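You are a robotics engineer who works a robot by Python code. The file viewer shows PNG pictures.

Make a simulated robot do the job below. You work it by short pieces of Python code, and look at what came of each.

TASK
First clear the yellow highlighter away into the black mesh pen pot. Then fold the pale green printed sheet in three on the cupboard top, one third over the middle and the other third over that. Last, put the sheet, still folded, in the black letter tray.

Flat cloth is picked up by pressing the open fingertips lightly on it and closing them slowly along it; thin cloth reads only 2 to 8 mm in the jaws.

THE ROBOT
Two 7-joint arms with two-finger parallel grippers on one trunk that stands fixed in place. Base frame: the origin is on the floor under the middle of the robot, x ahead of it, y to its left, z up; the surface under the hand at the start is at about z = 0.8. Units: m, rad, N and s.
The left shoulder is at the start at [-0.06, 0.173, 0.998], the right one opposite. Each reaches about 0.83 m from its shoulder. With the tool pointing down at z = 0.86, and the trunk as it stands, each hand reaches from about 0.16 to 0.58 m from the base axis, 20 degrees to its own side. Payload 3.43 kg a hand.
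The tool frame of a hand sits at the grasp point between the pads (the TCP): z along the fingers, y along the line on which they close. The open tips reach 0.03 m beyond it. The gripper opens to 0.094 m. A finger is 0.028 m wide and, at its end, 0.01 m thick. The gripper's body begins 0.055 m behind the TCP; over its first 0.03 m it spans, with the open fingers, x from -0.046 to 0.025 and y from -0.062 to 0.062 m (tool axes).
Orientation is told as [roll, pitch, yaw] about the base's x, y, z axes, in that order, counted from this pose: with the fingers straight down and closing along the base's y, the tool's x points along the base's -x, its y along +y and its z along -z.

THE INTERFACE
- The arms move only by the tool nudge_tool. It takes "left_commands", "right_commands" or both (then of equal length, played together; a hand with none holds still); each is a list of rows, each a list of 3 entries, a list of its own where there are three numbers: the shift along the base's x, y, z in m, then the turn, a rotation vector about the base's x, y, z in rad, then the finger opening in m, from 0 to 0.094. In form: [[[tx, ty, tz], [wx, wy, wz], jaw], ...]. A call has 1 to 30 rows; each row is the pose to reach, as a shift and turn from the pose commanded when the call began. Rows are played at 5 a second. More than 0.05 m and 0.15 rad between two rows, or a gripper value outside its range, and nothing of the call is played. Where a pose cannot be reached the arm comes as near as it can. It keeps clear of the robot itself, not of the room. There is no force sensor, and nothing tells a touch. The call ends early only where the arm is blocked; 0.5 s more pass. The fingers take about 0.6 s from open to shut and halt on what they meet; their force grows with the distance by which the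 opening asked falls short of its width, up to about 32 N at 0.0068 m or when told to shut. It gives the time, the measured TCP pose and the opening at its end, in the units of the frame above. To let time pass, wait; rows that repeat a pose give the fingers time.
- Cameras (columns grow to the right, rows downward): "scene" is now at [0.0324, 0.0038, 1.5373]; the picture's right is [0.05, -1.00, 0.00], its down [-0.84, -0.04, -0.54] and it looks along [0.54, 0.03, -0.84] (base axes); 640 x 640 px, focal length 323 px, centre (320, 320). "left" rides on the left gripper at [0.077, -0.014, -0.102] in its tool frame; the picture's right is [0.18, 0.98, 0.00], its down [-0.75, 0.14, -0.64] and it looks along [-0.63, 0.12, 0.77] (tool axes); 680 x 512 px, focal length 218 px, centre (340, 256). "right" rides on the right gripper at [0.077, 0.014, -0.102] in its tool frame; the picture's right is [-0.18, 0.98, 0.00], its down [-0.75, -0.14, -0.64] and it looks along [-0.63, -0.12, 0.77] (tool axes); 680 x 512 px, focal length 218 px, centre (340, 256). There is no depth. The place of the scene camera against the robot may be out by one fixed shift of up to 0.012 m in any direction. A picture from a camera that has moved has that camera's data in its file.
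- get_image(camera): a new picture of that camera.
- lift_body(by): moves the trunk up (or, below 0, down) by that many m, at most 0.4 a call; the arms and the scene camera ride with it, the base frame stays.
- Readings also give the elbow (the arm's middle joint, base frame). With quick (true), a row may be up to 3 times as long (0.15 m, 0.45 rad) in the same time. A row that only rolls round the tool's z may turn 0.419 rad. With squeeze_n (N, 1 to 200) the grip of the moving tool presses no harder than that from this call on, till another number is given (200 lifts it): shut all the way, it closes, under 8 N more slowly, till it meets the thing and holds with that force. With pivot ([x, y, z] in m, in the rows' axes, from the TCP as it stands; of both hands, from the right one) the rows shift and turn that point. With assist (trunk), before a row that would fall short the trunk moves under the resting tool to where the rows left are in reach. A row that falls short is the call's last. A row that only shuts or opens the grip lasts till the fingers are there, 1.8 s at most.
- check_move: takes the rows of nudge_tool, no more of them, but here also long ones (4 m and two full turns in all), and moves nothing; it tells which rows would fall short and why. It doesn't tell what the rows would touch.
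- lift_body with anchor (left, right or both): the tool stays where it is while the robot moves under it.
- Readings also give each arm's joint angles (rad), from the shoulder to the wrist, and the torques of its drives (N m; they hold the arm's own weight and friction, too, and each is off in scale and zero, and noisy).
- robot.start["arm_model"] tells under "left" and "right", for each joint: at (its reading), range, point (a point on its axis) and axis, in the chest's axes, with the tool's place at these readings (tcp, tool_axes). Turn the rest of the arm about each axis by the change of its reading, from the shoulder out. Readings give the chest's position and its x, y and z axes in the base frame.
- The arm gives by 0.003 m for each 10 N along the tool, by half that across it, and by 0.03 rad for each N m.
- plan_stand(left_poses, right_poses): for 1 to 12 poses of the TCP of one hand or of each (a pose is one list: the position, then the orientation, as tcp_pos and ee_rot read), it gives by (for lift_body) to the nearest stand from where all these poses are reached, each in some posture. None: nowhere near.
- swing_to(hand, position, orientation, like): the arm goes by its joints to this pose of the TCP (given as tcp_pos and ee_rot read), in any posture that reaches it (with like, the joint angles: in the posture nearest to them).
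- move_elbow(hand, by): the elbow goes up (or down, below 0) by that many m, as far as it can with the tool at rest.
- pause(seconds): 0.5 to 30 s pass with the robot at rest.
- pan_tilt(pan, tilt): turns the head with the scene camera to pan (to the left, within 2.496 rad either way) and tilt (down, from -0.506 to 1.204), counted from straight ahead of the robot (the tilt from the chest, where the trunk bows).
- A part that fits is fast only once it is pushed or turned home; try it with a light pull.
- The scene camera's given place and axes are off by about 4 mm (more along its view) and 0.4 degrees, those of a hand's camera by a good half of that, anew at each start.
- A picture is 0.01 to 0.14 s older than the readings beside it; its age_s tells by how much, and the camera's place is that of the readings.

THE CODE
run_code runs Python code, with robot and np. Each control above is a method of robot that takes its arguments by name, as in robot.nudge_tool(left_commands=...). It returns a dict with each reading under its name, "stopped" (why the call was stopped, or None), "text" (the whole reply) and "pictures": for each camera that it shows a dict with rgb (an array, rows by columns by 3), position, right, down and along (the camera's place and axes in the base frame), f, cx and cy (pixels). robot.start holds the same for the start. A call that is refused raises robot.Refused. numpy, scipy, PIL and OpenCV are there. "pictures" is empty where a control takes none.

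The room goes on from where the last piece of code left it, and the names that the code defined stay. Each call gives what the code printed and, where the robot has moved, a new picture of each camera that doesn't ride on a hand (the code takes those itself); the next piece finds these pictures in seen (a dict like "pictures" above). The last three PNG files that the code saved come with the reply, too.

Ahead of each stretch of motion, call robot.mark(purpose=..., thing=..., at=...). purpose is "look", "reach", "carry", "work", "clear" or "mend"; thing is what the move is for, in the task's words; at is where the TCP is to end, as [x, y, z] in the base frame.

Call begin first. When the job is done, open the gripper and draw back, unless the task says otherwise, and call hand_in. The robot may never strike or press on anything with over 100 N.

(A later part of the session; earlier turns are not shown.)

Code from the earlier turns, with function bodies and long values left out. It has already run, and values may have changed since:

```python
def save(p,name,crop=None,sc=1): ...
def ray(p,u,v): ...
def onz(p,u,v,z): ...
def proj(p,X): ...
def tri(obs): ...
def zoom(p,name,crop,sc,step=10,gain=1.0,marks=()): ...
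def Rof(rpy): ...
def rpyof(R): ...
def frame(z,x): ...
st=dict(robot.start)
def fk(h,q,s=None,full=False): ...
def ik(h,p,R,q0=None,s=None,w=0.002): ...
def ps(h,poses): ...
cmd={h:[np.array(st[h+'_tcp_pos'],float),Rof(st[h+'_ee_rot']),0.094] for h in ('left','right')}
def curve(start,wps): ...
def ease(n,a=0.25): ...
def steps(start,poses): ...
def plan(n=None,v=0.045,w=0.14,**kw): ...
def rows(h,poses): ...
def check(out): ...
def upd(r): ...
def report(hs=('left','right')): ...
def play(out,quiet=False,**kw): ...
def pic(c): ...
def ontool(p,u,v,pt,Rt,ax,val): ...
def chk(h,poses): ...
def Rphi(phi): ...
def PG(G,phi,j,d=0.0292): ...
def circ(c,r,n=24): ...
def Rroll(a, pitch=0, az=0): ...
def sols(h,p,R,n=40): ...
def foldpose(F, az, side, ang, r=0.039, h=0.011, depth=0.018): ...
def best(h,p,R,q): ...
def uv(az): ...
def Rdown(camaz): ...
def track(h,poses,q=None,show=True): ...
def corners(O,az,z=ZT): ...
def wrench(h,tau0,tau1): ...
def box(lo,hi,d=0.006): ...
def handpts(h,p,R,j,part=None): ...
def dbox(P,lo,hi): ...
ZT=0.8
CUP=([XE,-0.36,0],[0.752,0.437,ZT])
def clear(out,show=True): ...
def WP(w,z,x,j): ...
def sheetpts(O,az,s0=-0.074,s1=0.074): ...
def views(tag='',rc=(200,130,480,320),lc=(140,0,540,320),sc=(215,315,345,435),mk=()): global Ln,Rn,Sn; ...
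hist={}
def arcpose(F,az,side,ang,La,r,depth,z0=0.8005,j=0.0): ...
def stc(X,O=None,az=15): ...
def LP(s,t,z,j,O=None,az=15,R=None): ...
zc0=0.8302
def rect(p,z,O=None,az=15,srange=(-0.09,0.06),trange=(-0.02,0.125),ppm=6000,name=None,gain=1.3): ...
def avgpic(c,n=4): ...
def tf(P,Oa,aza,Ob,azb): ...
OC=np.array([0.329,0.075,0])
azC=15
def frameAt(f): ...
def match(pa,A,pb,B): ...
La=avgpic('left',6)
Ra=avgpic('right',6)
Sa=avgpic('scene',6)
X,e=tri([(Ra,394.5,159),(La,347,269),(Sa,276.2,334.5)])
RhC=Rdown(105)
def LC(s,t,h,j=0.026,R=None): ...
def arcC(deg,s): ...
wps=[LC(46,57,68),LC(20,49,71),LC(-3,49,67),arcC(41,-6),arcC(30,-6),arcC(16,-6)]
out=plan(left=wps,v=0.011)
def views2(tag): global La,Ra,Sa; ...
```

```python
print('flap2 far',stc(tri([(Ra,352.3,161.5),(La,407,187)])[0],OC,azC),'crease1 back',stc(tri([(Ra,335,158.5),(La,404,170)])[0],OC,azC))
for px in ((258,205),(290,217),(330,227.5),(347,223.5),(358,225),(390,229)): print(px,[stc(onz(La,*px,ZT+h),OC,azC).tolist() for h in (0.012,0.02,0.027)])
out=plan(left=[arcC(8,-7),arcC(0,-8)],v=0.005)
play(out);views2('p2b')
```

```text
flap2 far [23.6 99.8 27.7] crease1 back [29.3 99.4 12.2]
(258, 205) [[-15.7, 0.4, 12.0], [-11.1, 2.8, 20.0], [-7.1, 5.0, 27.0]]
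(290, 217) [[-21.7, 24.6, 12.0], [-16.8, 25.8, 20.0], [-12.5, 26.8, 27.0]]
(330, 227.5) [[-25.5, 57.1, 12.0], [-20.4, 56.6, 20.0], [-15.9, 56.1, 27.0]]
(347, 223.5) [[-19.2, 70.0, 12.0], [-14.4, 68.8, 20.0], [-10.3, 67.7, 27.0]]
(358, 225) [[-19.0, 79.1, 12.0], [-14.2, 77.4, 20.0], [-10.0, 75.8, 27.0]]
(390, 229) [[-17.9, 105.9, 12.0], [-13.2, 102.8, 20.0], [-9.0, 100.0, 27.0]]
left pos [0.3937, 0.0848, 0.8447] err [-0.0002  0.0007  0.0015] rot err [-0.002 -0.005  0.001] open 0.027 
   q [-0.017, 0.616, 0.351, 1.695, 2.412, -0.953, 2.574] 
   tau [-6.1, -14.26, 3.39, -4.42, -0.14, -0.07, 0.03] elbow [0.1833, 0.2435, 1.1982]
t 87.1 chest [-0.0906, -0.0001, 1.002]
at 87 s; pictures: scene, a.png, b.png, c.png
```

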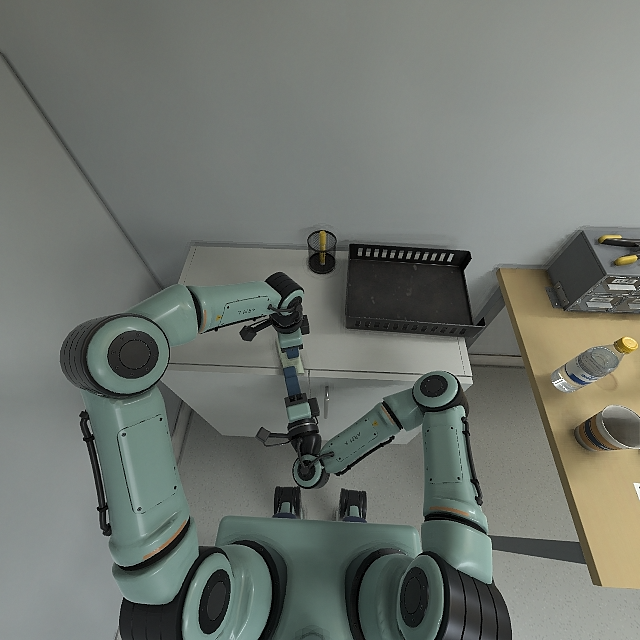

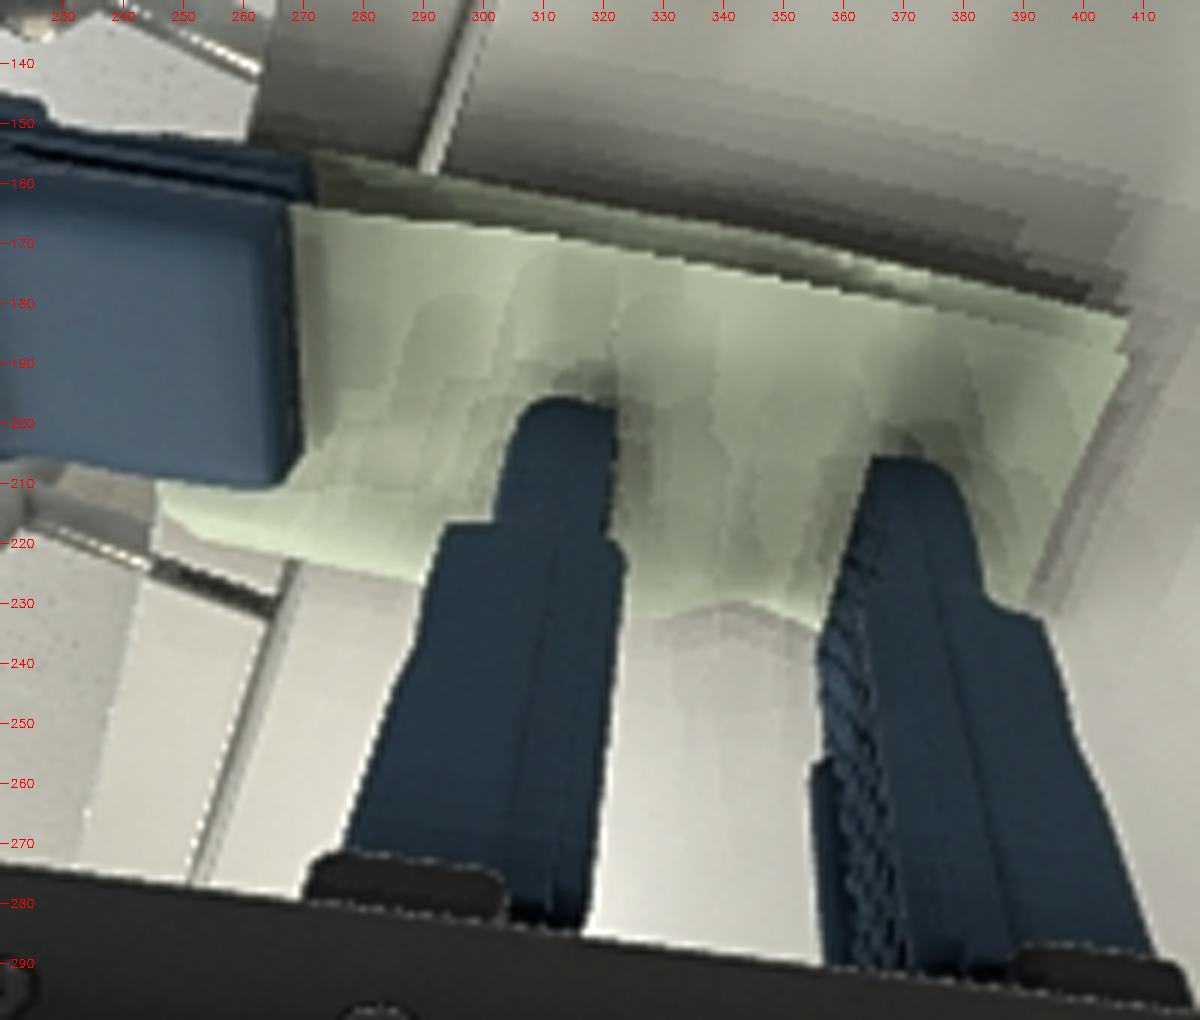

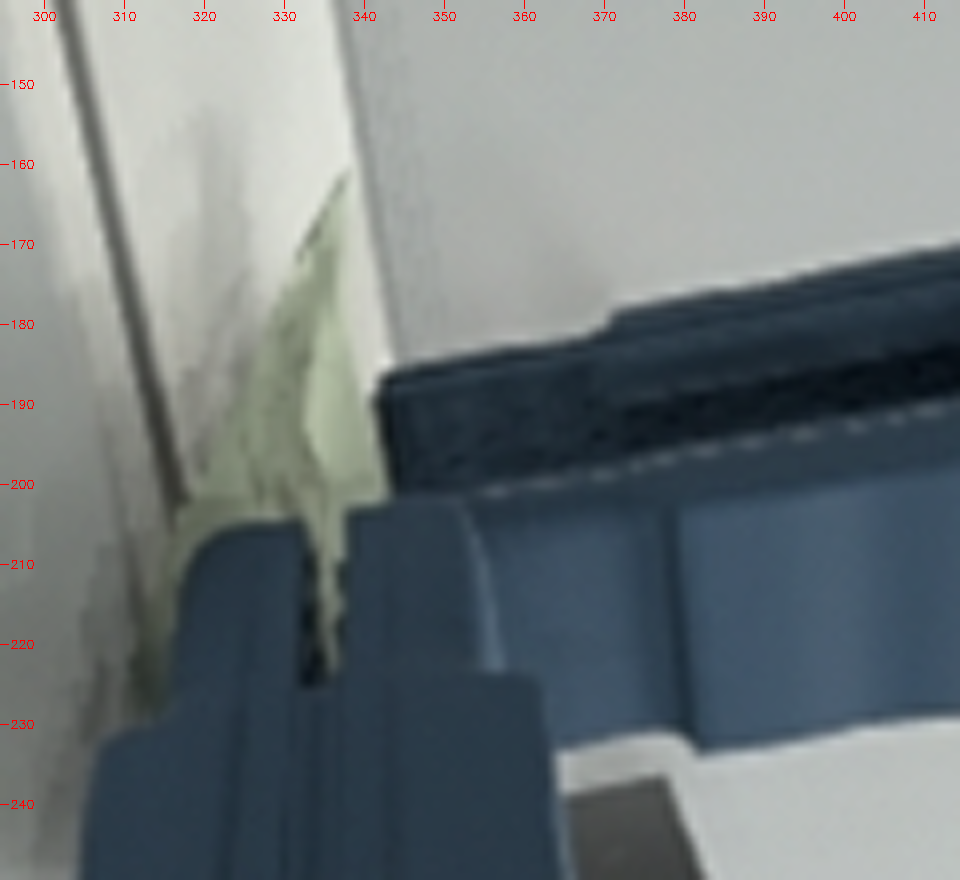

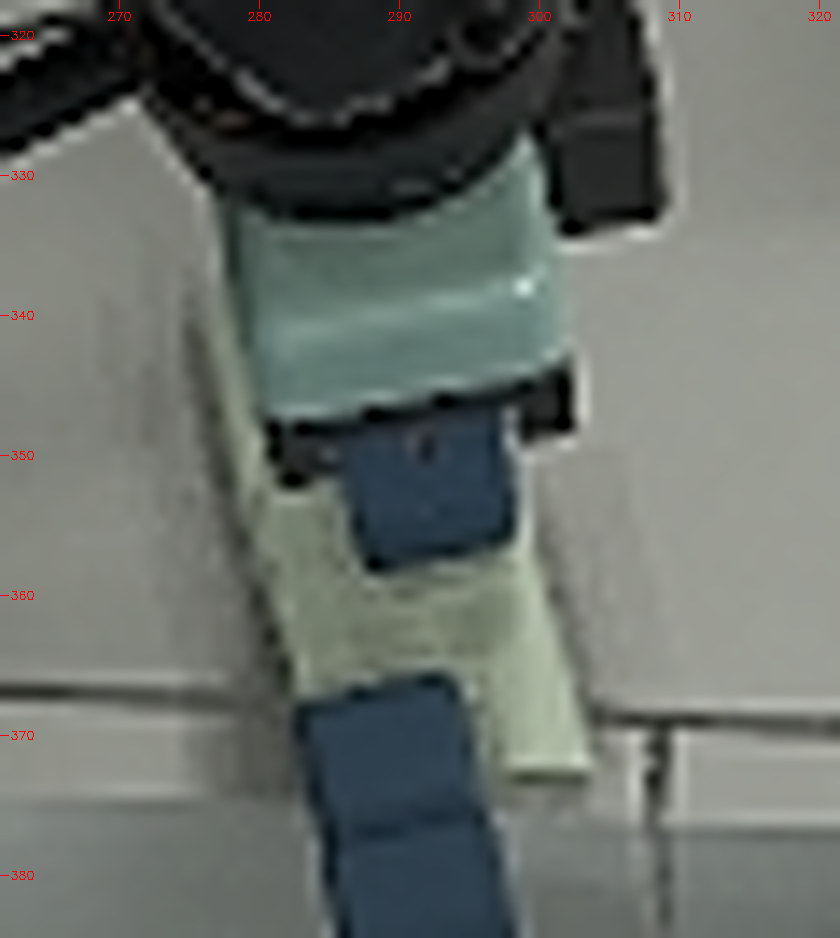

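```python
tau0=st['left_joint torques']
o=[LC(-8.8,65,10),LC(-9.8,65,7),LC(-10.6,65,4),LC(-11,65,1.5),LC(-11,65,-0.5),LC(-11,65,-2.5)]
play({'left':o});print(wrench('left',tau0,st['left_joint torques']));views2('p2c')
```

```text
left pos [0.3937, 0.0828, 0.8322] err [-0.0009  0.0016  0.0045] rot err [ 0.001 -0.001 -0.   ] open 0.0262 
   q [-0.021, 0.644, 0.34, 1.691, 2.398, -0.937, 2.583] 
   tau [-5.42, -10.78, 2.94, -4.08, -0.2, 0.66, -0.05] elbow [0.1914, 0.2392, 1.1901]
t 88.7 chest [-0.091, 0.0, 1.002]
[-3.28178352  2.26441619  8.80071269]
at 89 s; pictures: scene, a.png, b.png, c.png
```

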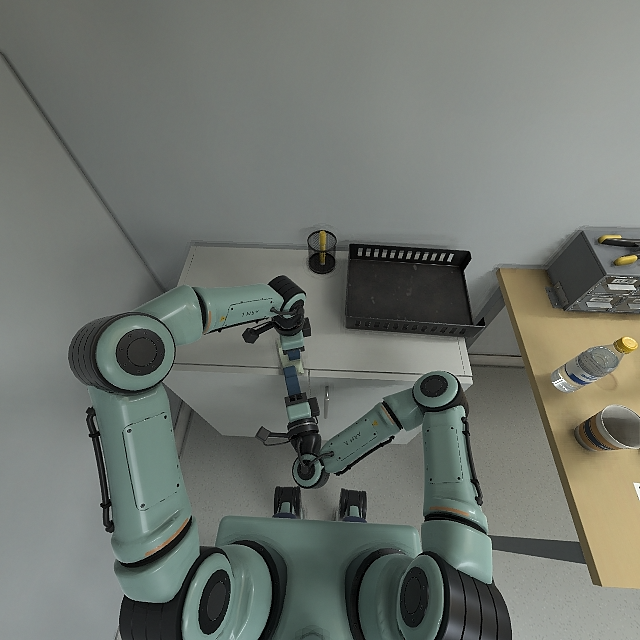

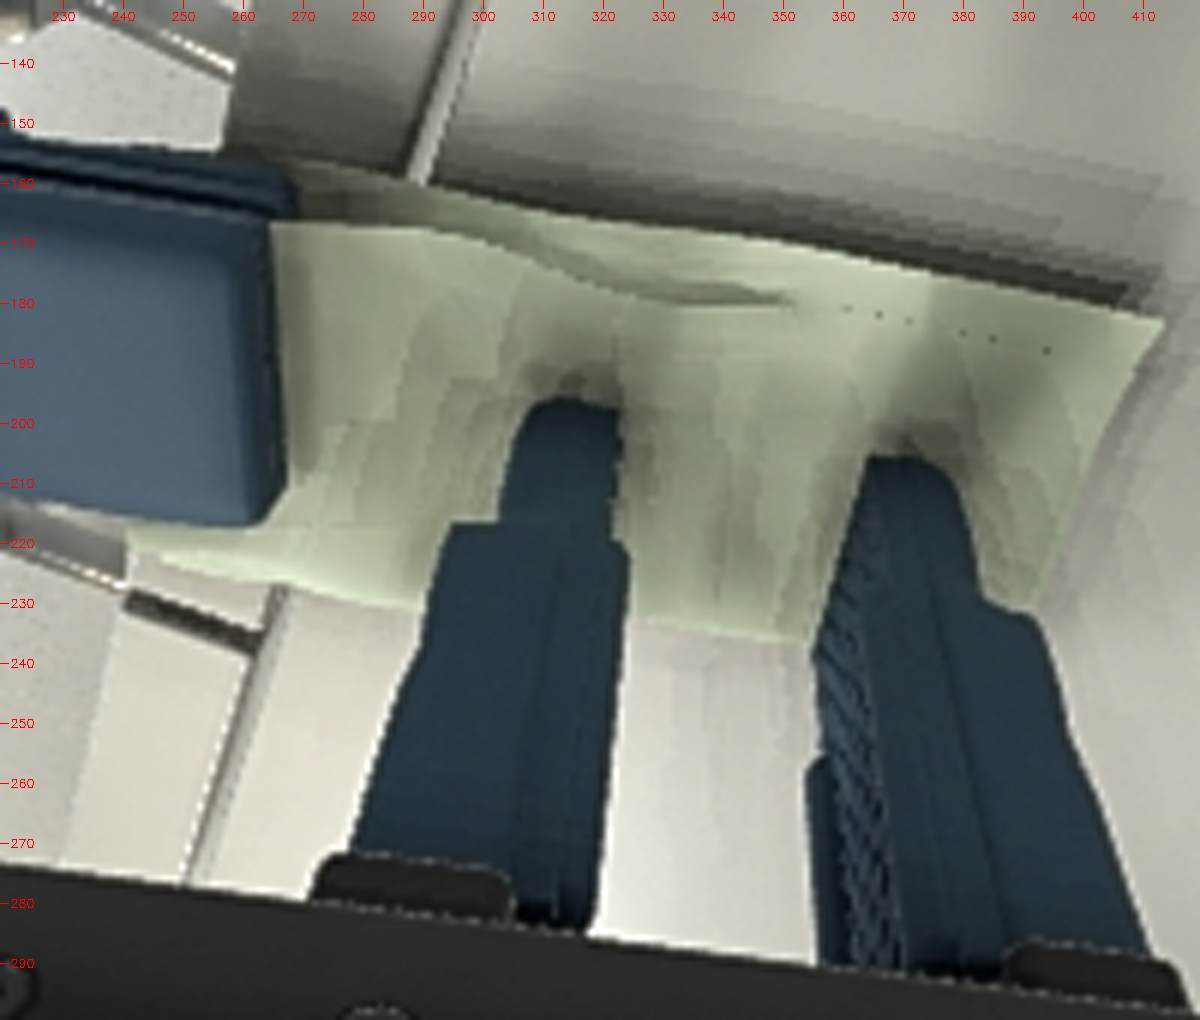

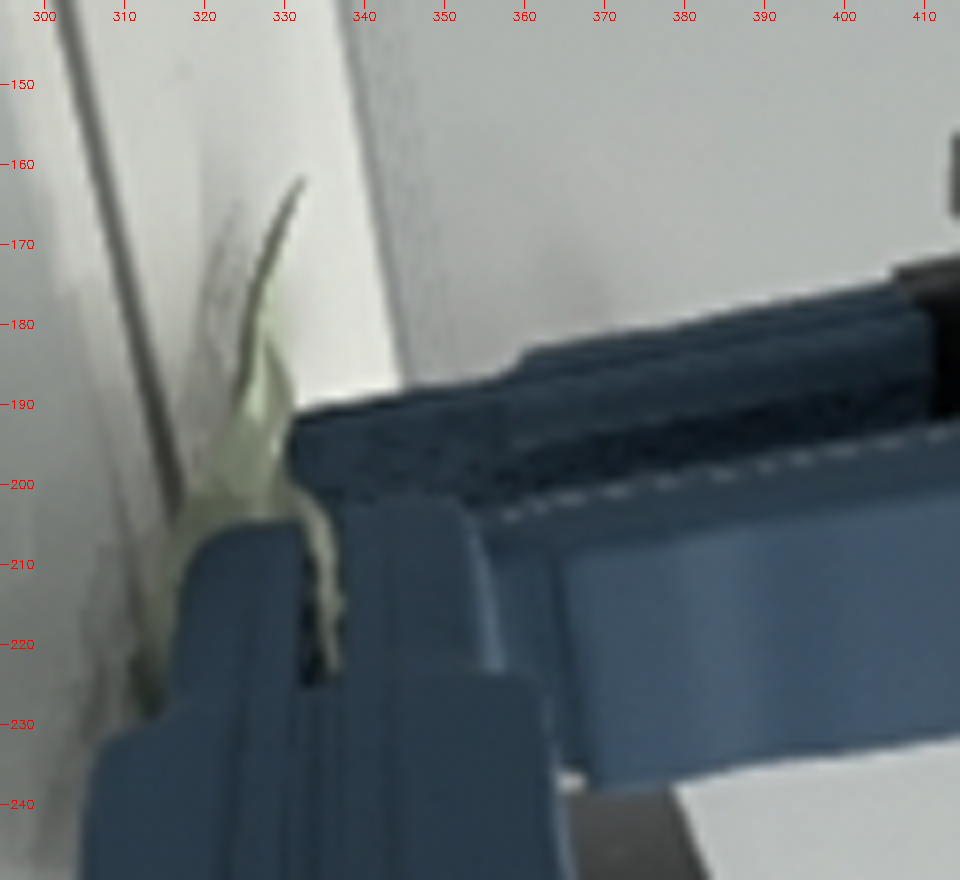

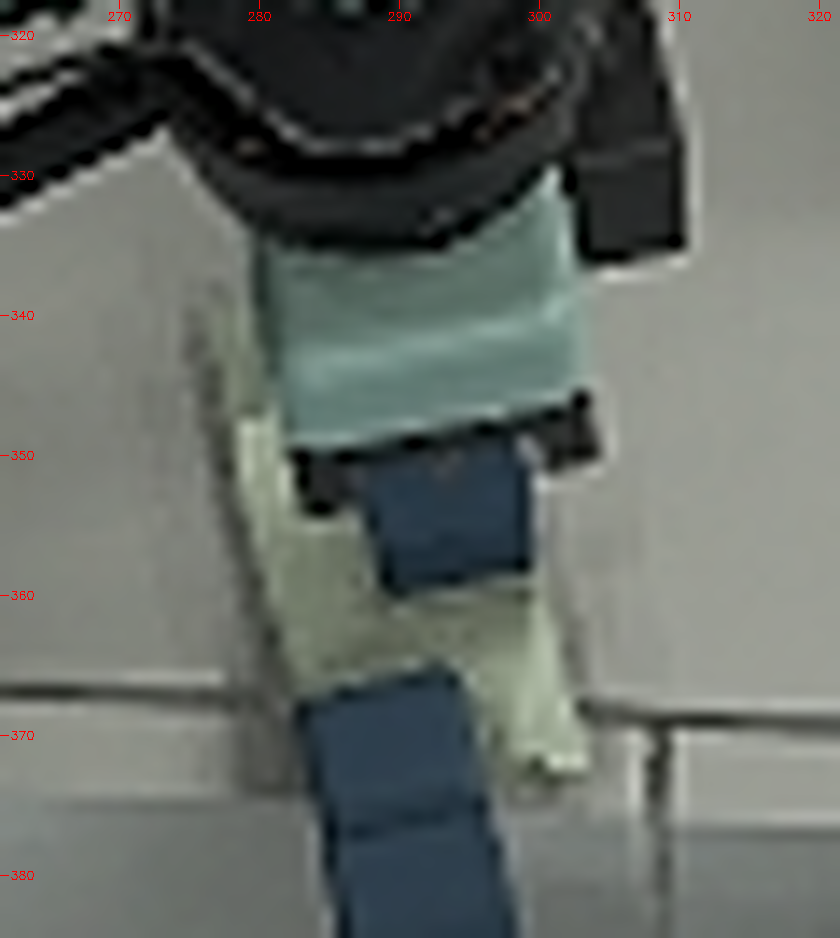

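```python
p,R,_=cmd['right'];u17,v17=uv(17)
pa=p.copy();pa[2]=0.8138;pb=p.copy();pb[2]=0.8165
pe=pb-0.027*u17+0.004*v17
out={'right':[(pa,R,0.0),(pb,R,0.006),(pb,R,0.006)]+[(pb+(pe-pb)*f,R,0.006) for f in (0.15,0.45,0.75,0.93,1)]}
check(out);clear(out)
robot.mark(purpose='clear',thing='pale green printed sheet',at=list(map(float,pe)))
play(out);views2('rel2')
```

```text
8 rows: every row is in reach
clear mm hands [17, 17, 17, 21, 29, 37, 42, 44] 
 cupboard [4, 3, 3, 3, 3, 4, 7, 8] tray 0.161 handles 0.033
right pos [0.2864, 0.0749, 0.8164] err [-0.0008  0.0006 -0.0001] rot err [ 0.004 -0.001 -0.003] open 0.0053 
   q [0.262, 1.559, 0.653, 2.361, 2.625, 1.946, -2.878] 
   tau [-4.61, -9.31, 5.39, 2.43, -1.15, 0.48, 0.07] elbow [0.2485, -0.2228, 0.907]
t 91.0 chest [-0.0906, 0.0001, 1.002]
at 91 s; pictures: scene, a.png, b.png, c.png
```

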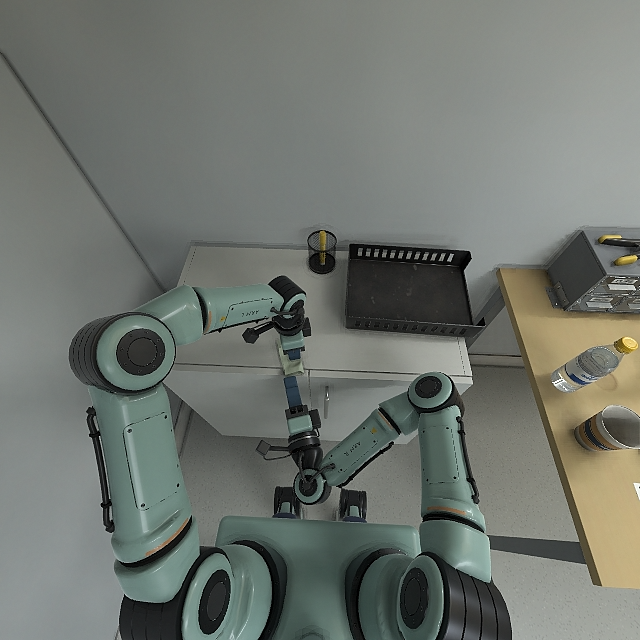

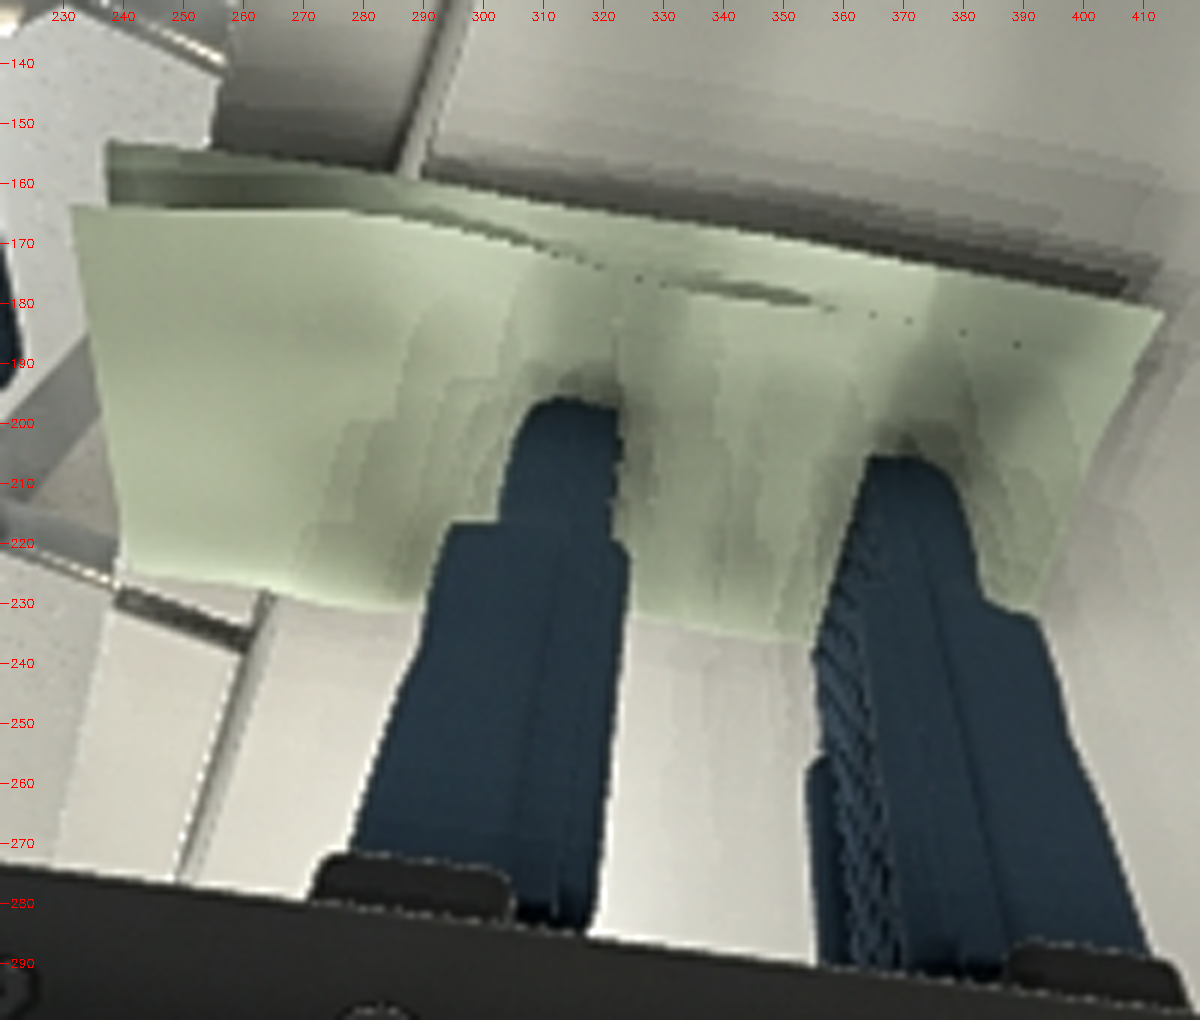

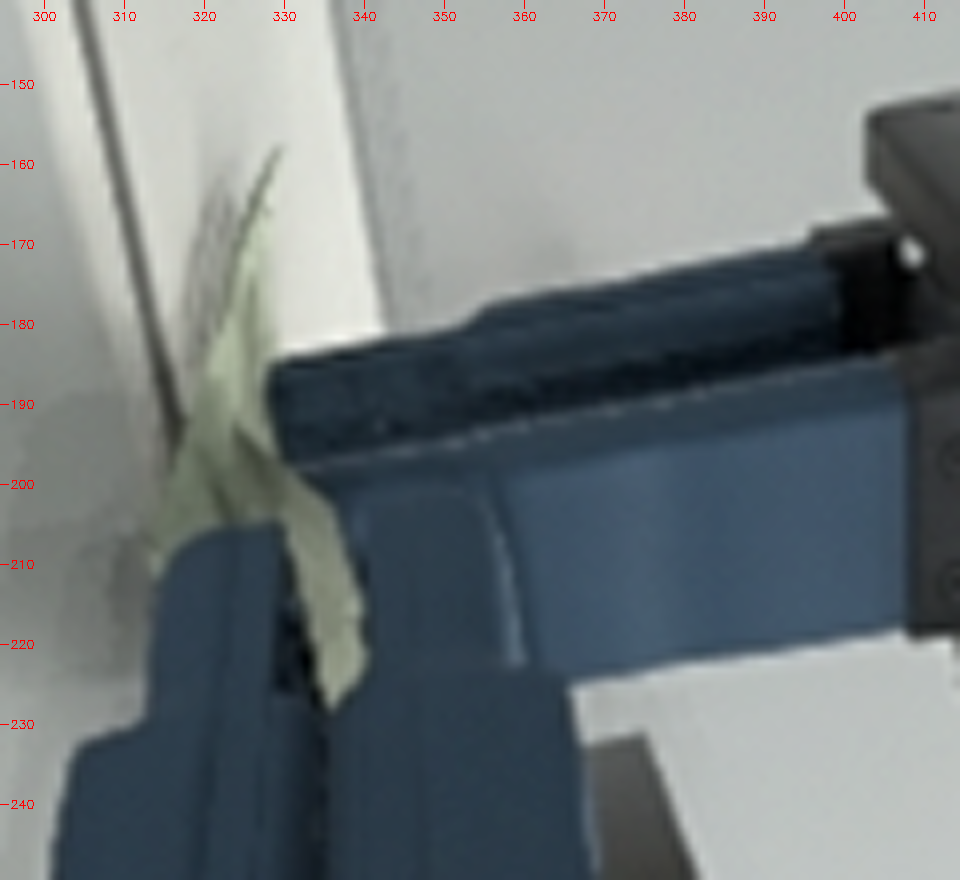

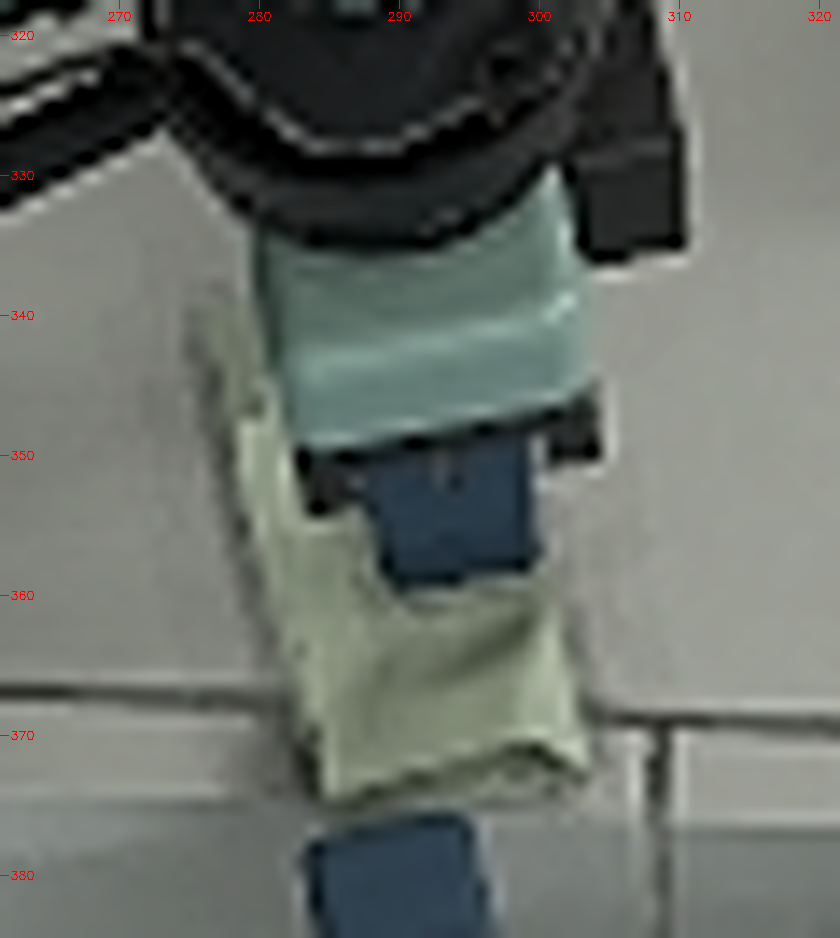

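```python
OD=OC+[0.025,0,0];OE=np.array([0.2997,0.07,0])
def LD(s,t,h,j=0.026,R=None,O=None): return LP(s/1000,t/1000,zc0+h/1000,j,OD if O is None else O,15,RhC if R is None else R)
pin3=arcpose(OE,15,1,0,0.044,0.0,0.022,z0=0.803)
wait3=(pin3[0]+[-0.002,0,0],pin3[1],0.034);print(wait3[0])
p,R,j=cmd['right']
out=plan(left=[LD(-11,65,-1.5)],v=0.007)
robot.mark(purpose='work',thing='pale green printed sheet',at=list(map(float,out['left'][-1][0])))
check(out);play(out)
out=plan(left=[LD(-11,65,4),LD(-12,62,18),LD(-14,50,32)],right=[(np.array([0.287,0.071,0.811]),wait3[1],0.014),wait3],v=0.009)
check(out);clear(out);print([round(dbox(handpts('right',*P),*CUP)*1000) for P in out['right']])
play(out)
La=avgpic('left',3);Ra=avgpic('right',3);Sa=avgpic('scene',3)
zoom(La,'a.png',(220,130,420,300),6,step=10,gain=1.4);zoom(Ra,'b.png',(295,130,415,250),8,step=10,gain=1.3);zoom(Sa,'c.png',(262,310,322,385),14,step=10,gain=1.1)
```

```text
[0.28997259 0.06792945 0.803     ]
5 rows: every row is in reach
left pos [0.4179, 0.0822, 0.8313] err [-0.0017  0.001   0.0026] rot err [-0.003 -0.004  0.001] open 0.0263 
   q [-0.024, 0.7, 0.342, 1.573, 2.409, -0.984, 2.536] 
   tau [-5.02, -12.71, 2.67, -3.99, -0.29, 0.08, -0.08] elbow [0.2048, 0.234, 1.1776]
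t 92.5 chest [-0.0906, 0.0, 1.0019]
7 rows: every row is in reach
clear mm hands [66, 69, 69, 69, 66, 62, 59] 
 cupboard [-1, 3, 8, 8, 7, 6, 5] tray 0.087 handles 0.045
[8, 8, 8, 8, 7, 6, 5]
left pos [0.4061, 0.0744, 0.8622] err [ 0.0002 -0.     -0.    ] rot err [-0.001 -0.005  0.001] open 0.0263 
   q [-0.045, 0.627, 0.363, 1.614, 2.436, -1.025, 2.553] 
   tau [-6.14, -14.73, 4.05, -5.04, 0.05, -0.23, -0.12] elbow [0.1877, 0.2353, 1.1973]
right pos [0.2901, 0.0684, 0.802] err [ 0.0001  0.0005 -0.001 ] rot err [-0.004 -0.003  0.   ] open 0.0343 
   q [0.269, 1.581, 0.625, 2.328, 2.609, 1.965, -2.864] 
   tau [-4.61, -10.08, 5.53, 2.87, -0.97, 0.4, 0.04] elbow [0.2446, -0.2255, 0.8988]
t 94.5 chest [-0.0902, 0.0001, 1.002]
at 95 s; pictures: scene, a.png, b.png, c.png
```

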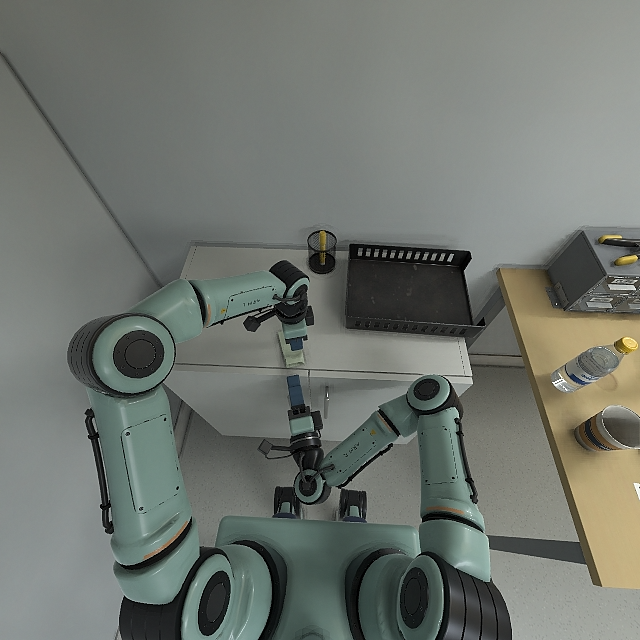

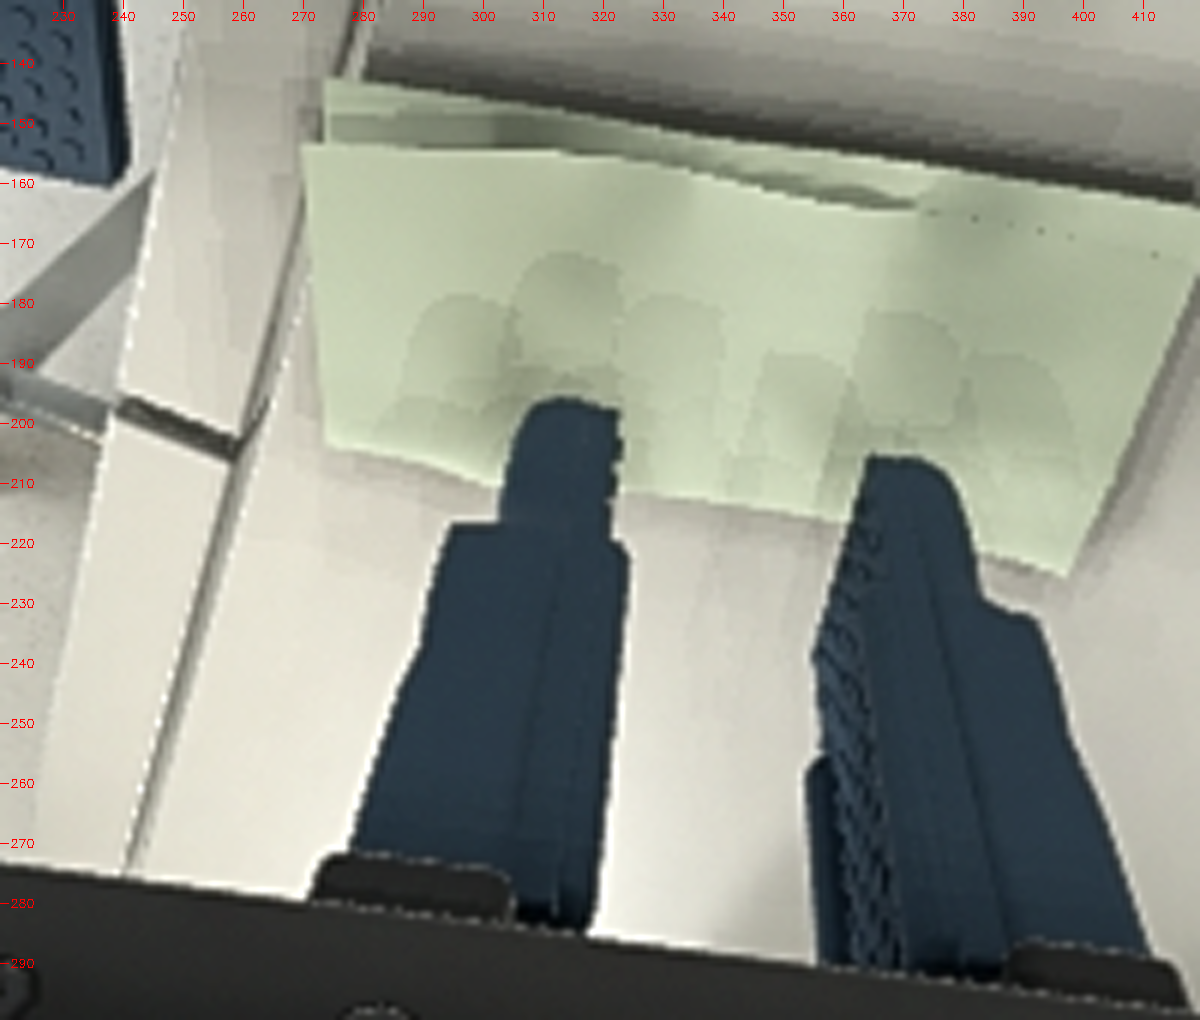

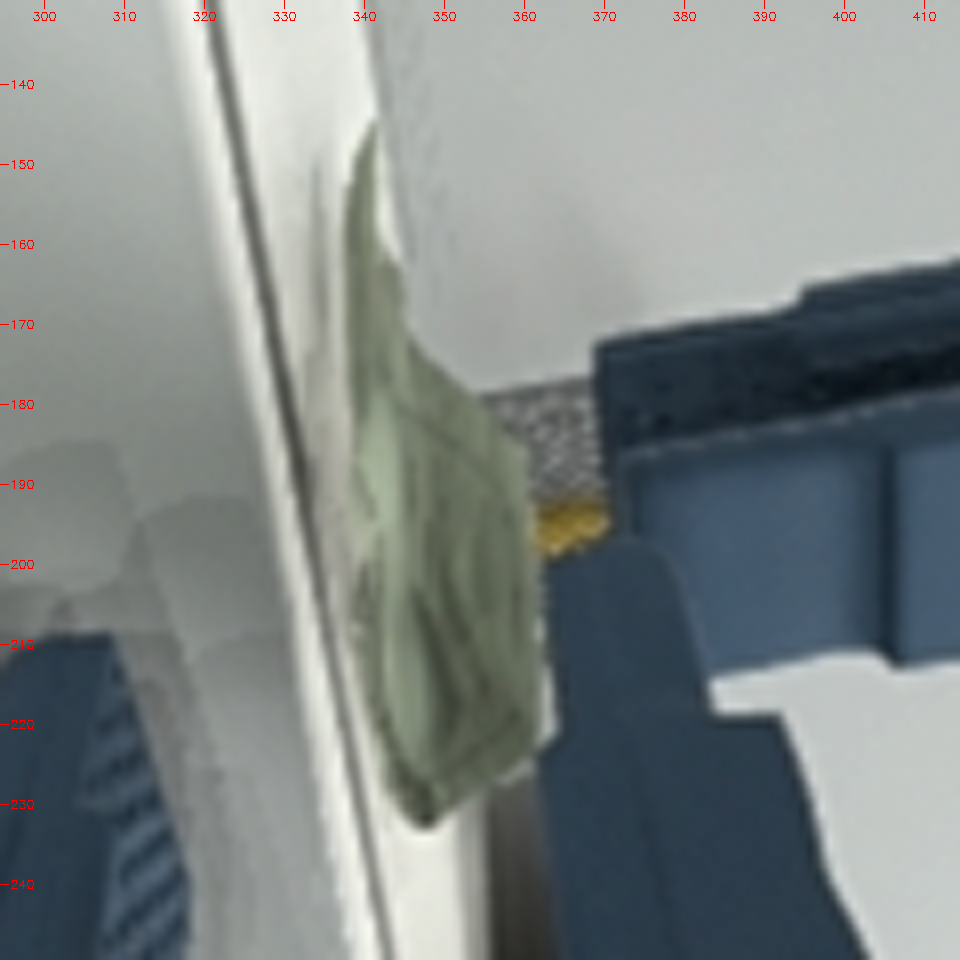

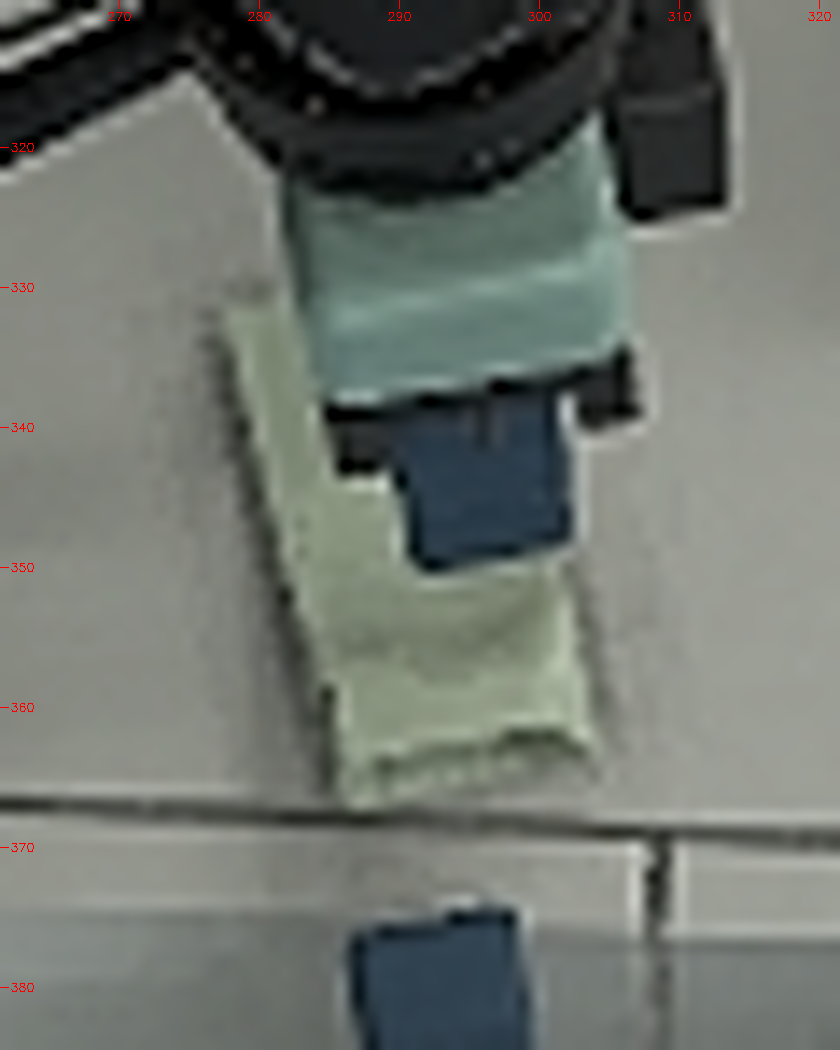

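```python
rect(La,0.804,OD,15,srange=(-0.05,0.05),ppm=7000,name='a.png',gain=1.3);rect(Sa,0.804,OD,15,srange=(-0.05,0.05),ppm=7000,name='b.png',gain=1.2)
for nm,o in (('flap2 front corner',[(La,270,153.5),(Ra,360,186)]),('crease1 back',[(La,421,165),(Ra,341.5,144)]),('fold2 front',[(La,274,203.5),(Ra,349,232.5),(Sa,304,363)])):
    X,e=tri(o);print(nm,stc(X,OD,15),e)
```

```text
flap2 front corner [17.9 -1.4 19.3] [array([-0.8,  1.8]), array([-0.8, -1.4])]
crease1 back [26.8 99.2  7.7] [array([-0.3,  0.5]), array([-0.1, -0.3])]
fold2 front [-23.8  -1.8   4.5] [array([0.3, 0.9]), array([-0.2, -0.3]), array([-0.1,  0.2])]
at 95 s; pictures: a.png, b.png
```

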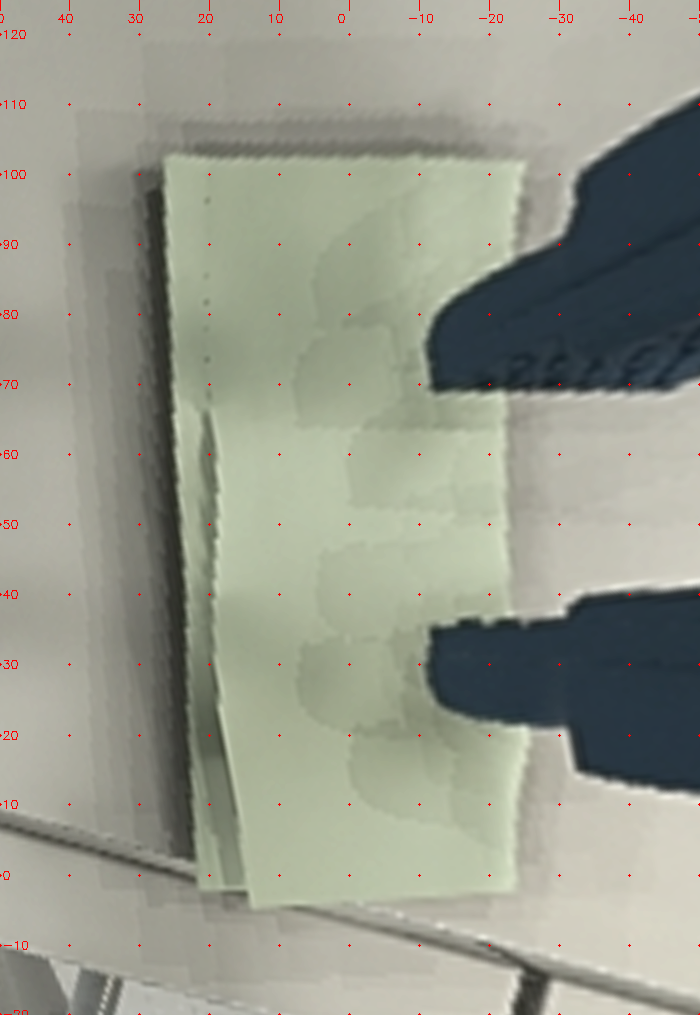

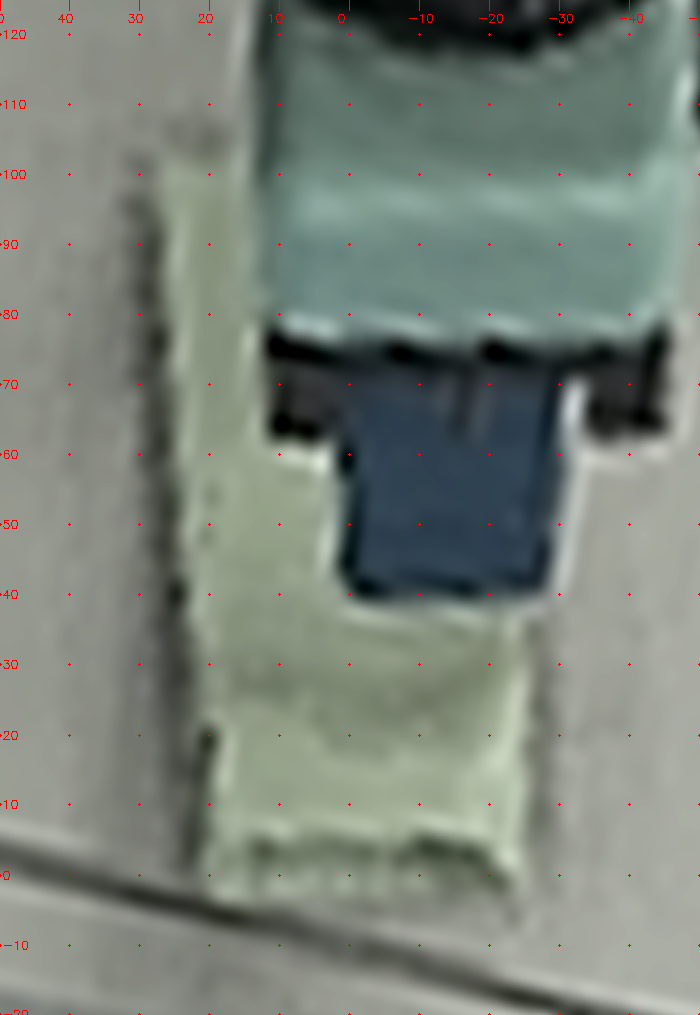

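```python
tau0=st['left_joint torques']
wps=[LD(-14,24,31,0.012),LD(-14.5,15,20,0.009),LD(-14.5,14,8,0.009)]
out=plan(left=wps,v=0.012)
out['left']+=[LD(-14.5,14,h,0.009) for h in (4,1,-1.5,-3,-3)]
check(out);clear(out)
robot.mark(purpose='work',thing='pale green printed sheet',at=list(map(float,LD(-14.5,14,1)[0])))
play(out);print(wrench('left',tau0,st['left_joint torques']))
def views3(tag,O=None):
    global La,Ra,Sa
    La=avgpic('left',3);Ra=avgpic('right',3);Sa=avgpic('scene',3);hist[tag]=(Ra,Sa,La,dict(st))
    rect(La,0.803,OD if O is None else O,15,srange=(-0.05,0.05),ppm=6000,name='a.png',gain=1.3);zoom(Ra,'b.png',(295,130,415,250),8,step=10,gain=1.3);zoom(Sa,'c.png',(262,310,322,385),12,step=10,gain=1.1)
views3('dab1')
```

```text
11 rows: every row is in reach
clear mm hands [55, 48, 40, 31, 26, 25, 25, 25, 25, 25, 25] 
 cupboard [32, 32, 31, 22, 13, 8, 4, 1, -1, -3, -3] tray 0.083 handles 0.082
left pos [0.3718, 0.0645, 0.8325] err [ 0.0005 -0.0001  0.0053] rot err [ 0.001 -0.006 -0.   ] open 0.0086 
   q [-0.066, 0.616, 0.33, 1.782, 2.381, -0.894, 2.669] 
   tau [-5.28, -9.98, 2.59, -2.98, 0.0, 0.12, -0.08] elbow [0.1829, 0.231, 1.2041]
t 96.8 chest [-0.0906, 0.0001, 1.002]
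[-0.42513152  1.75180647 11.30874271]
at 97 s; pictures: scene, a.png, b.png, c.png
```

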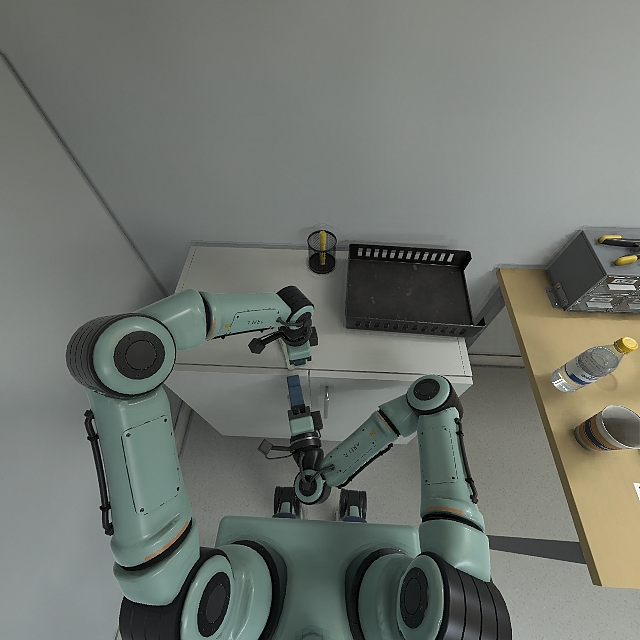

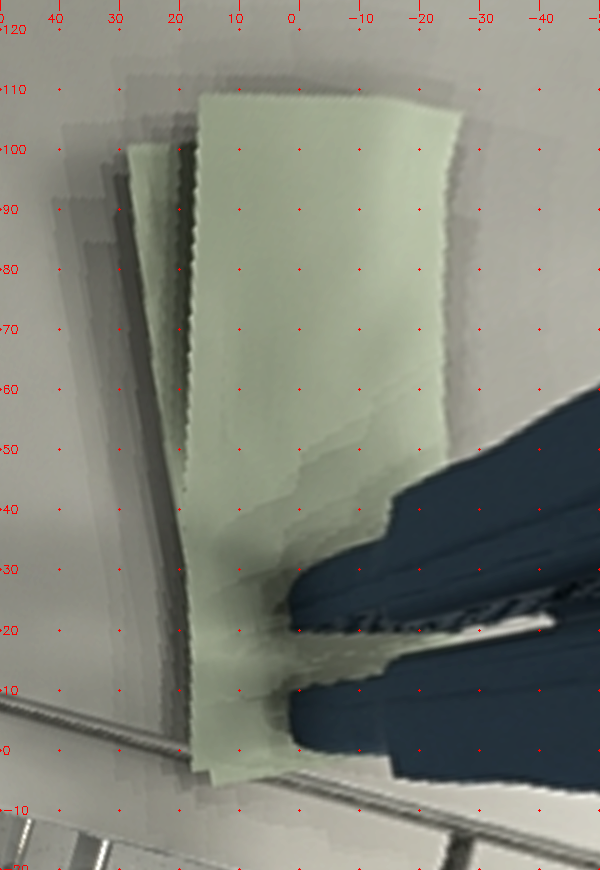

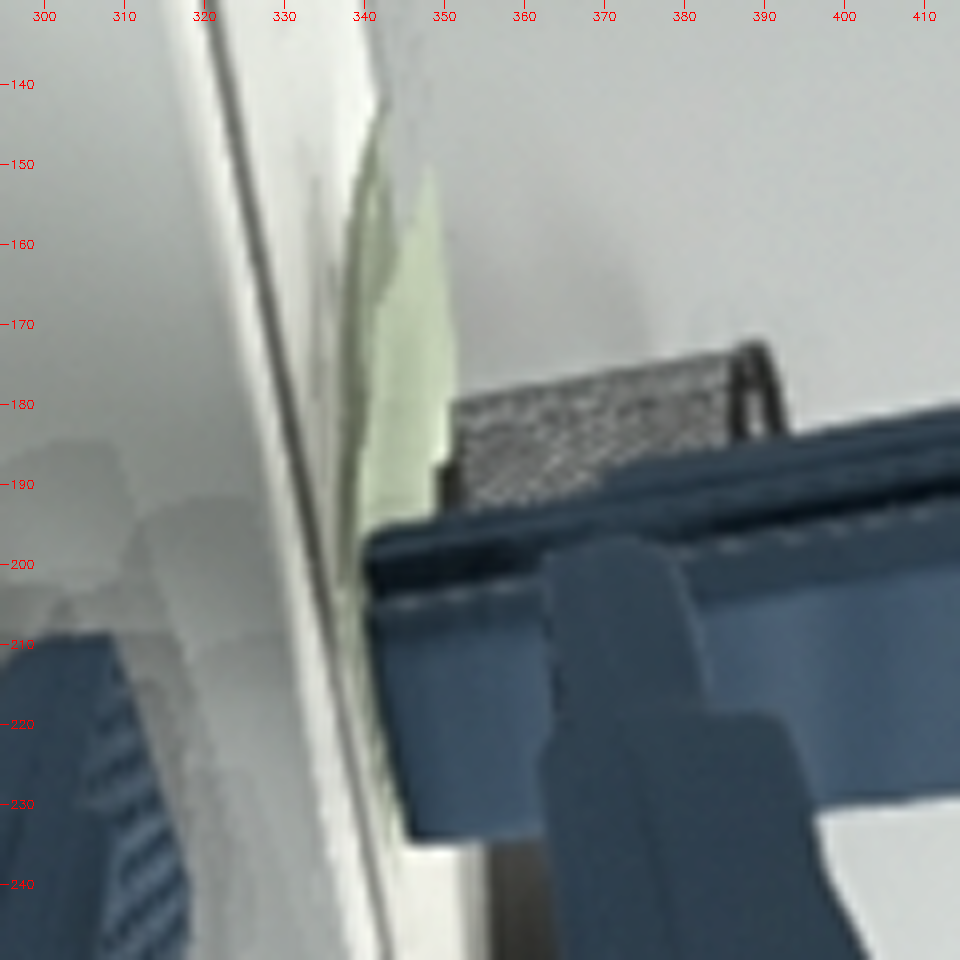

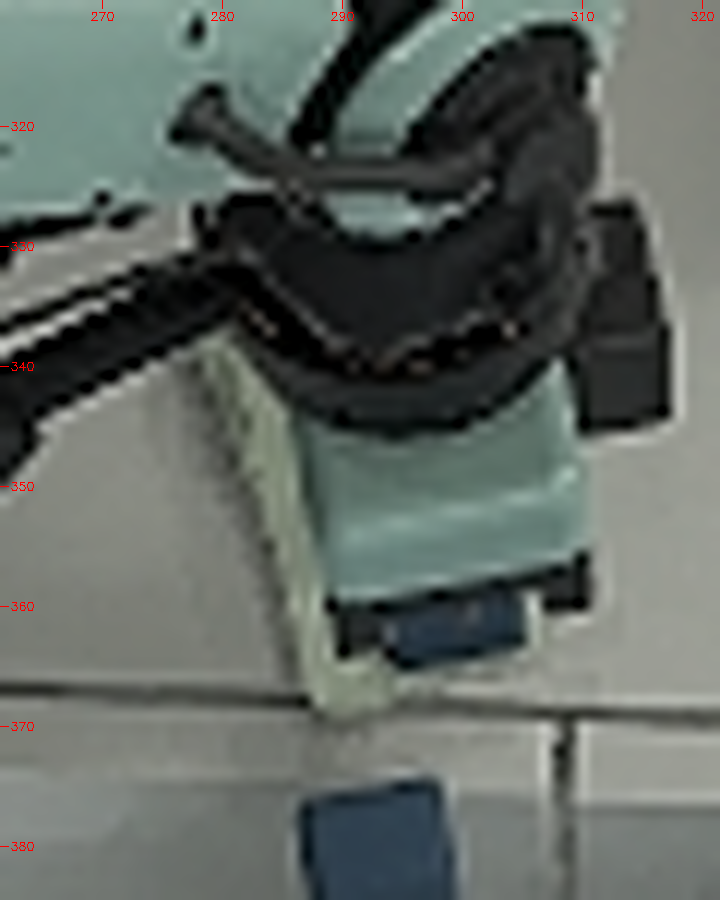

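```python
wps=[LD(-14.5,14,4,0.009),LD(-14.5,19,20,0.009),LD(-14.5,45,32,0.02),LD(-14.5,70,30,0.024)]
out=plan(left=wps,v=0.014);check(out)
play(out);views3('mid')
```

```text
9 rows: every row is in reach
left pos [0.4252, 0.0802, 0.8609] err [-0.0002  0.0011  0.0007] rot err [-0.002 -0.003  0.001] open 0.0239 
   q [-0.044, 0.674, 0.354, 1.518, 2.443, -1.061, 2.505] 
   tau [-6.92, -15.28, 3.8, -5.07, -0.07, -0.23, -0.07] elbow [0.1974, 0.233, 1.1866]
t 99.1 chest [-0.0902, 0.0001, 1.002]
at 99 s; pictures: scene, a.png, b.png, c.png
```

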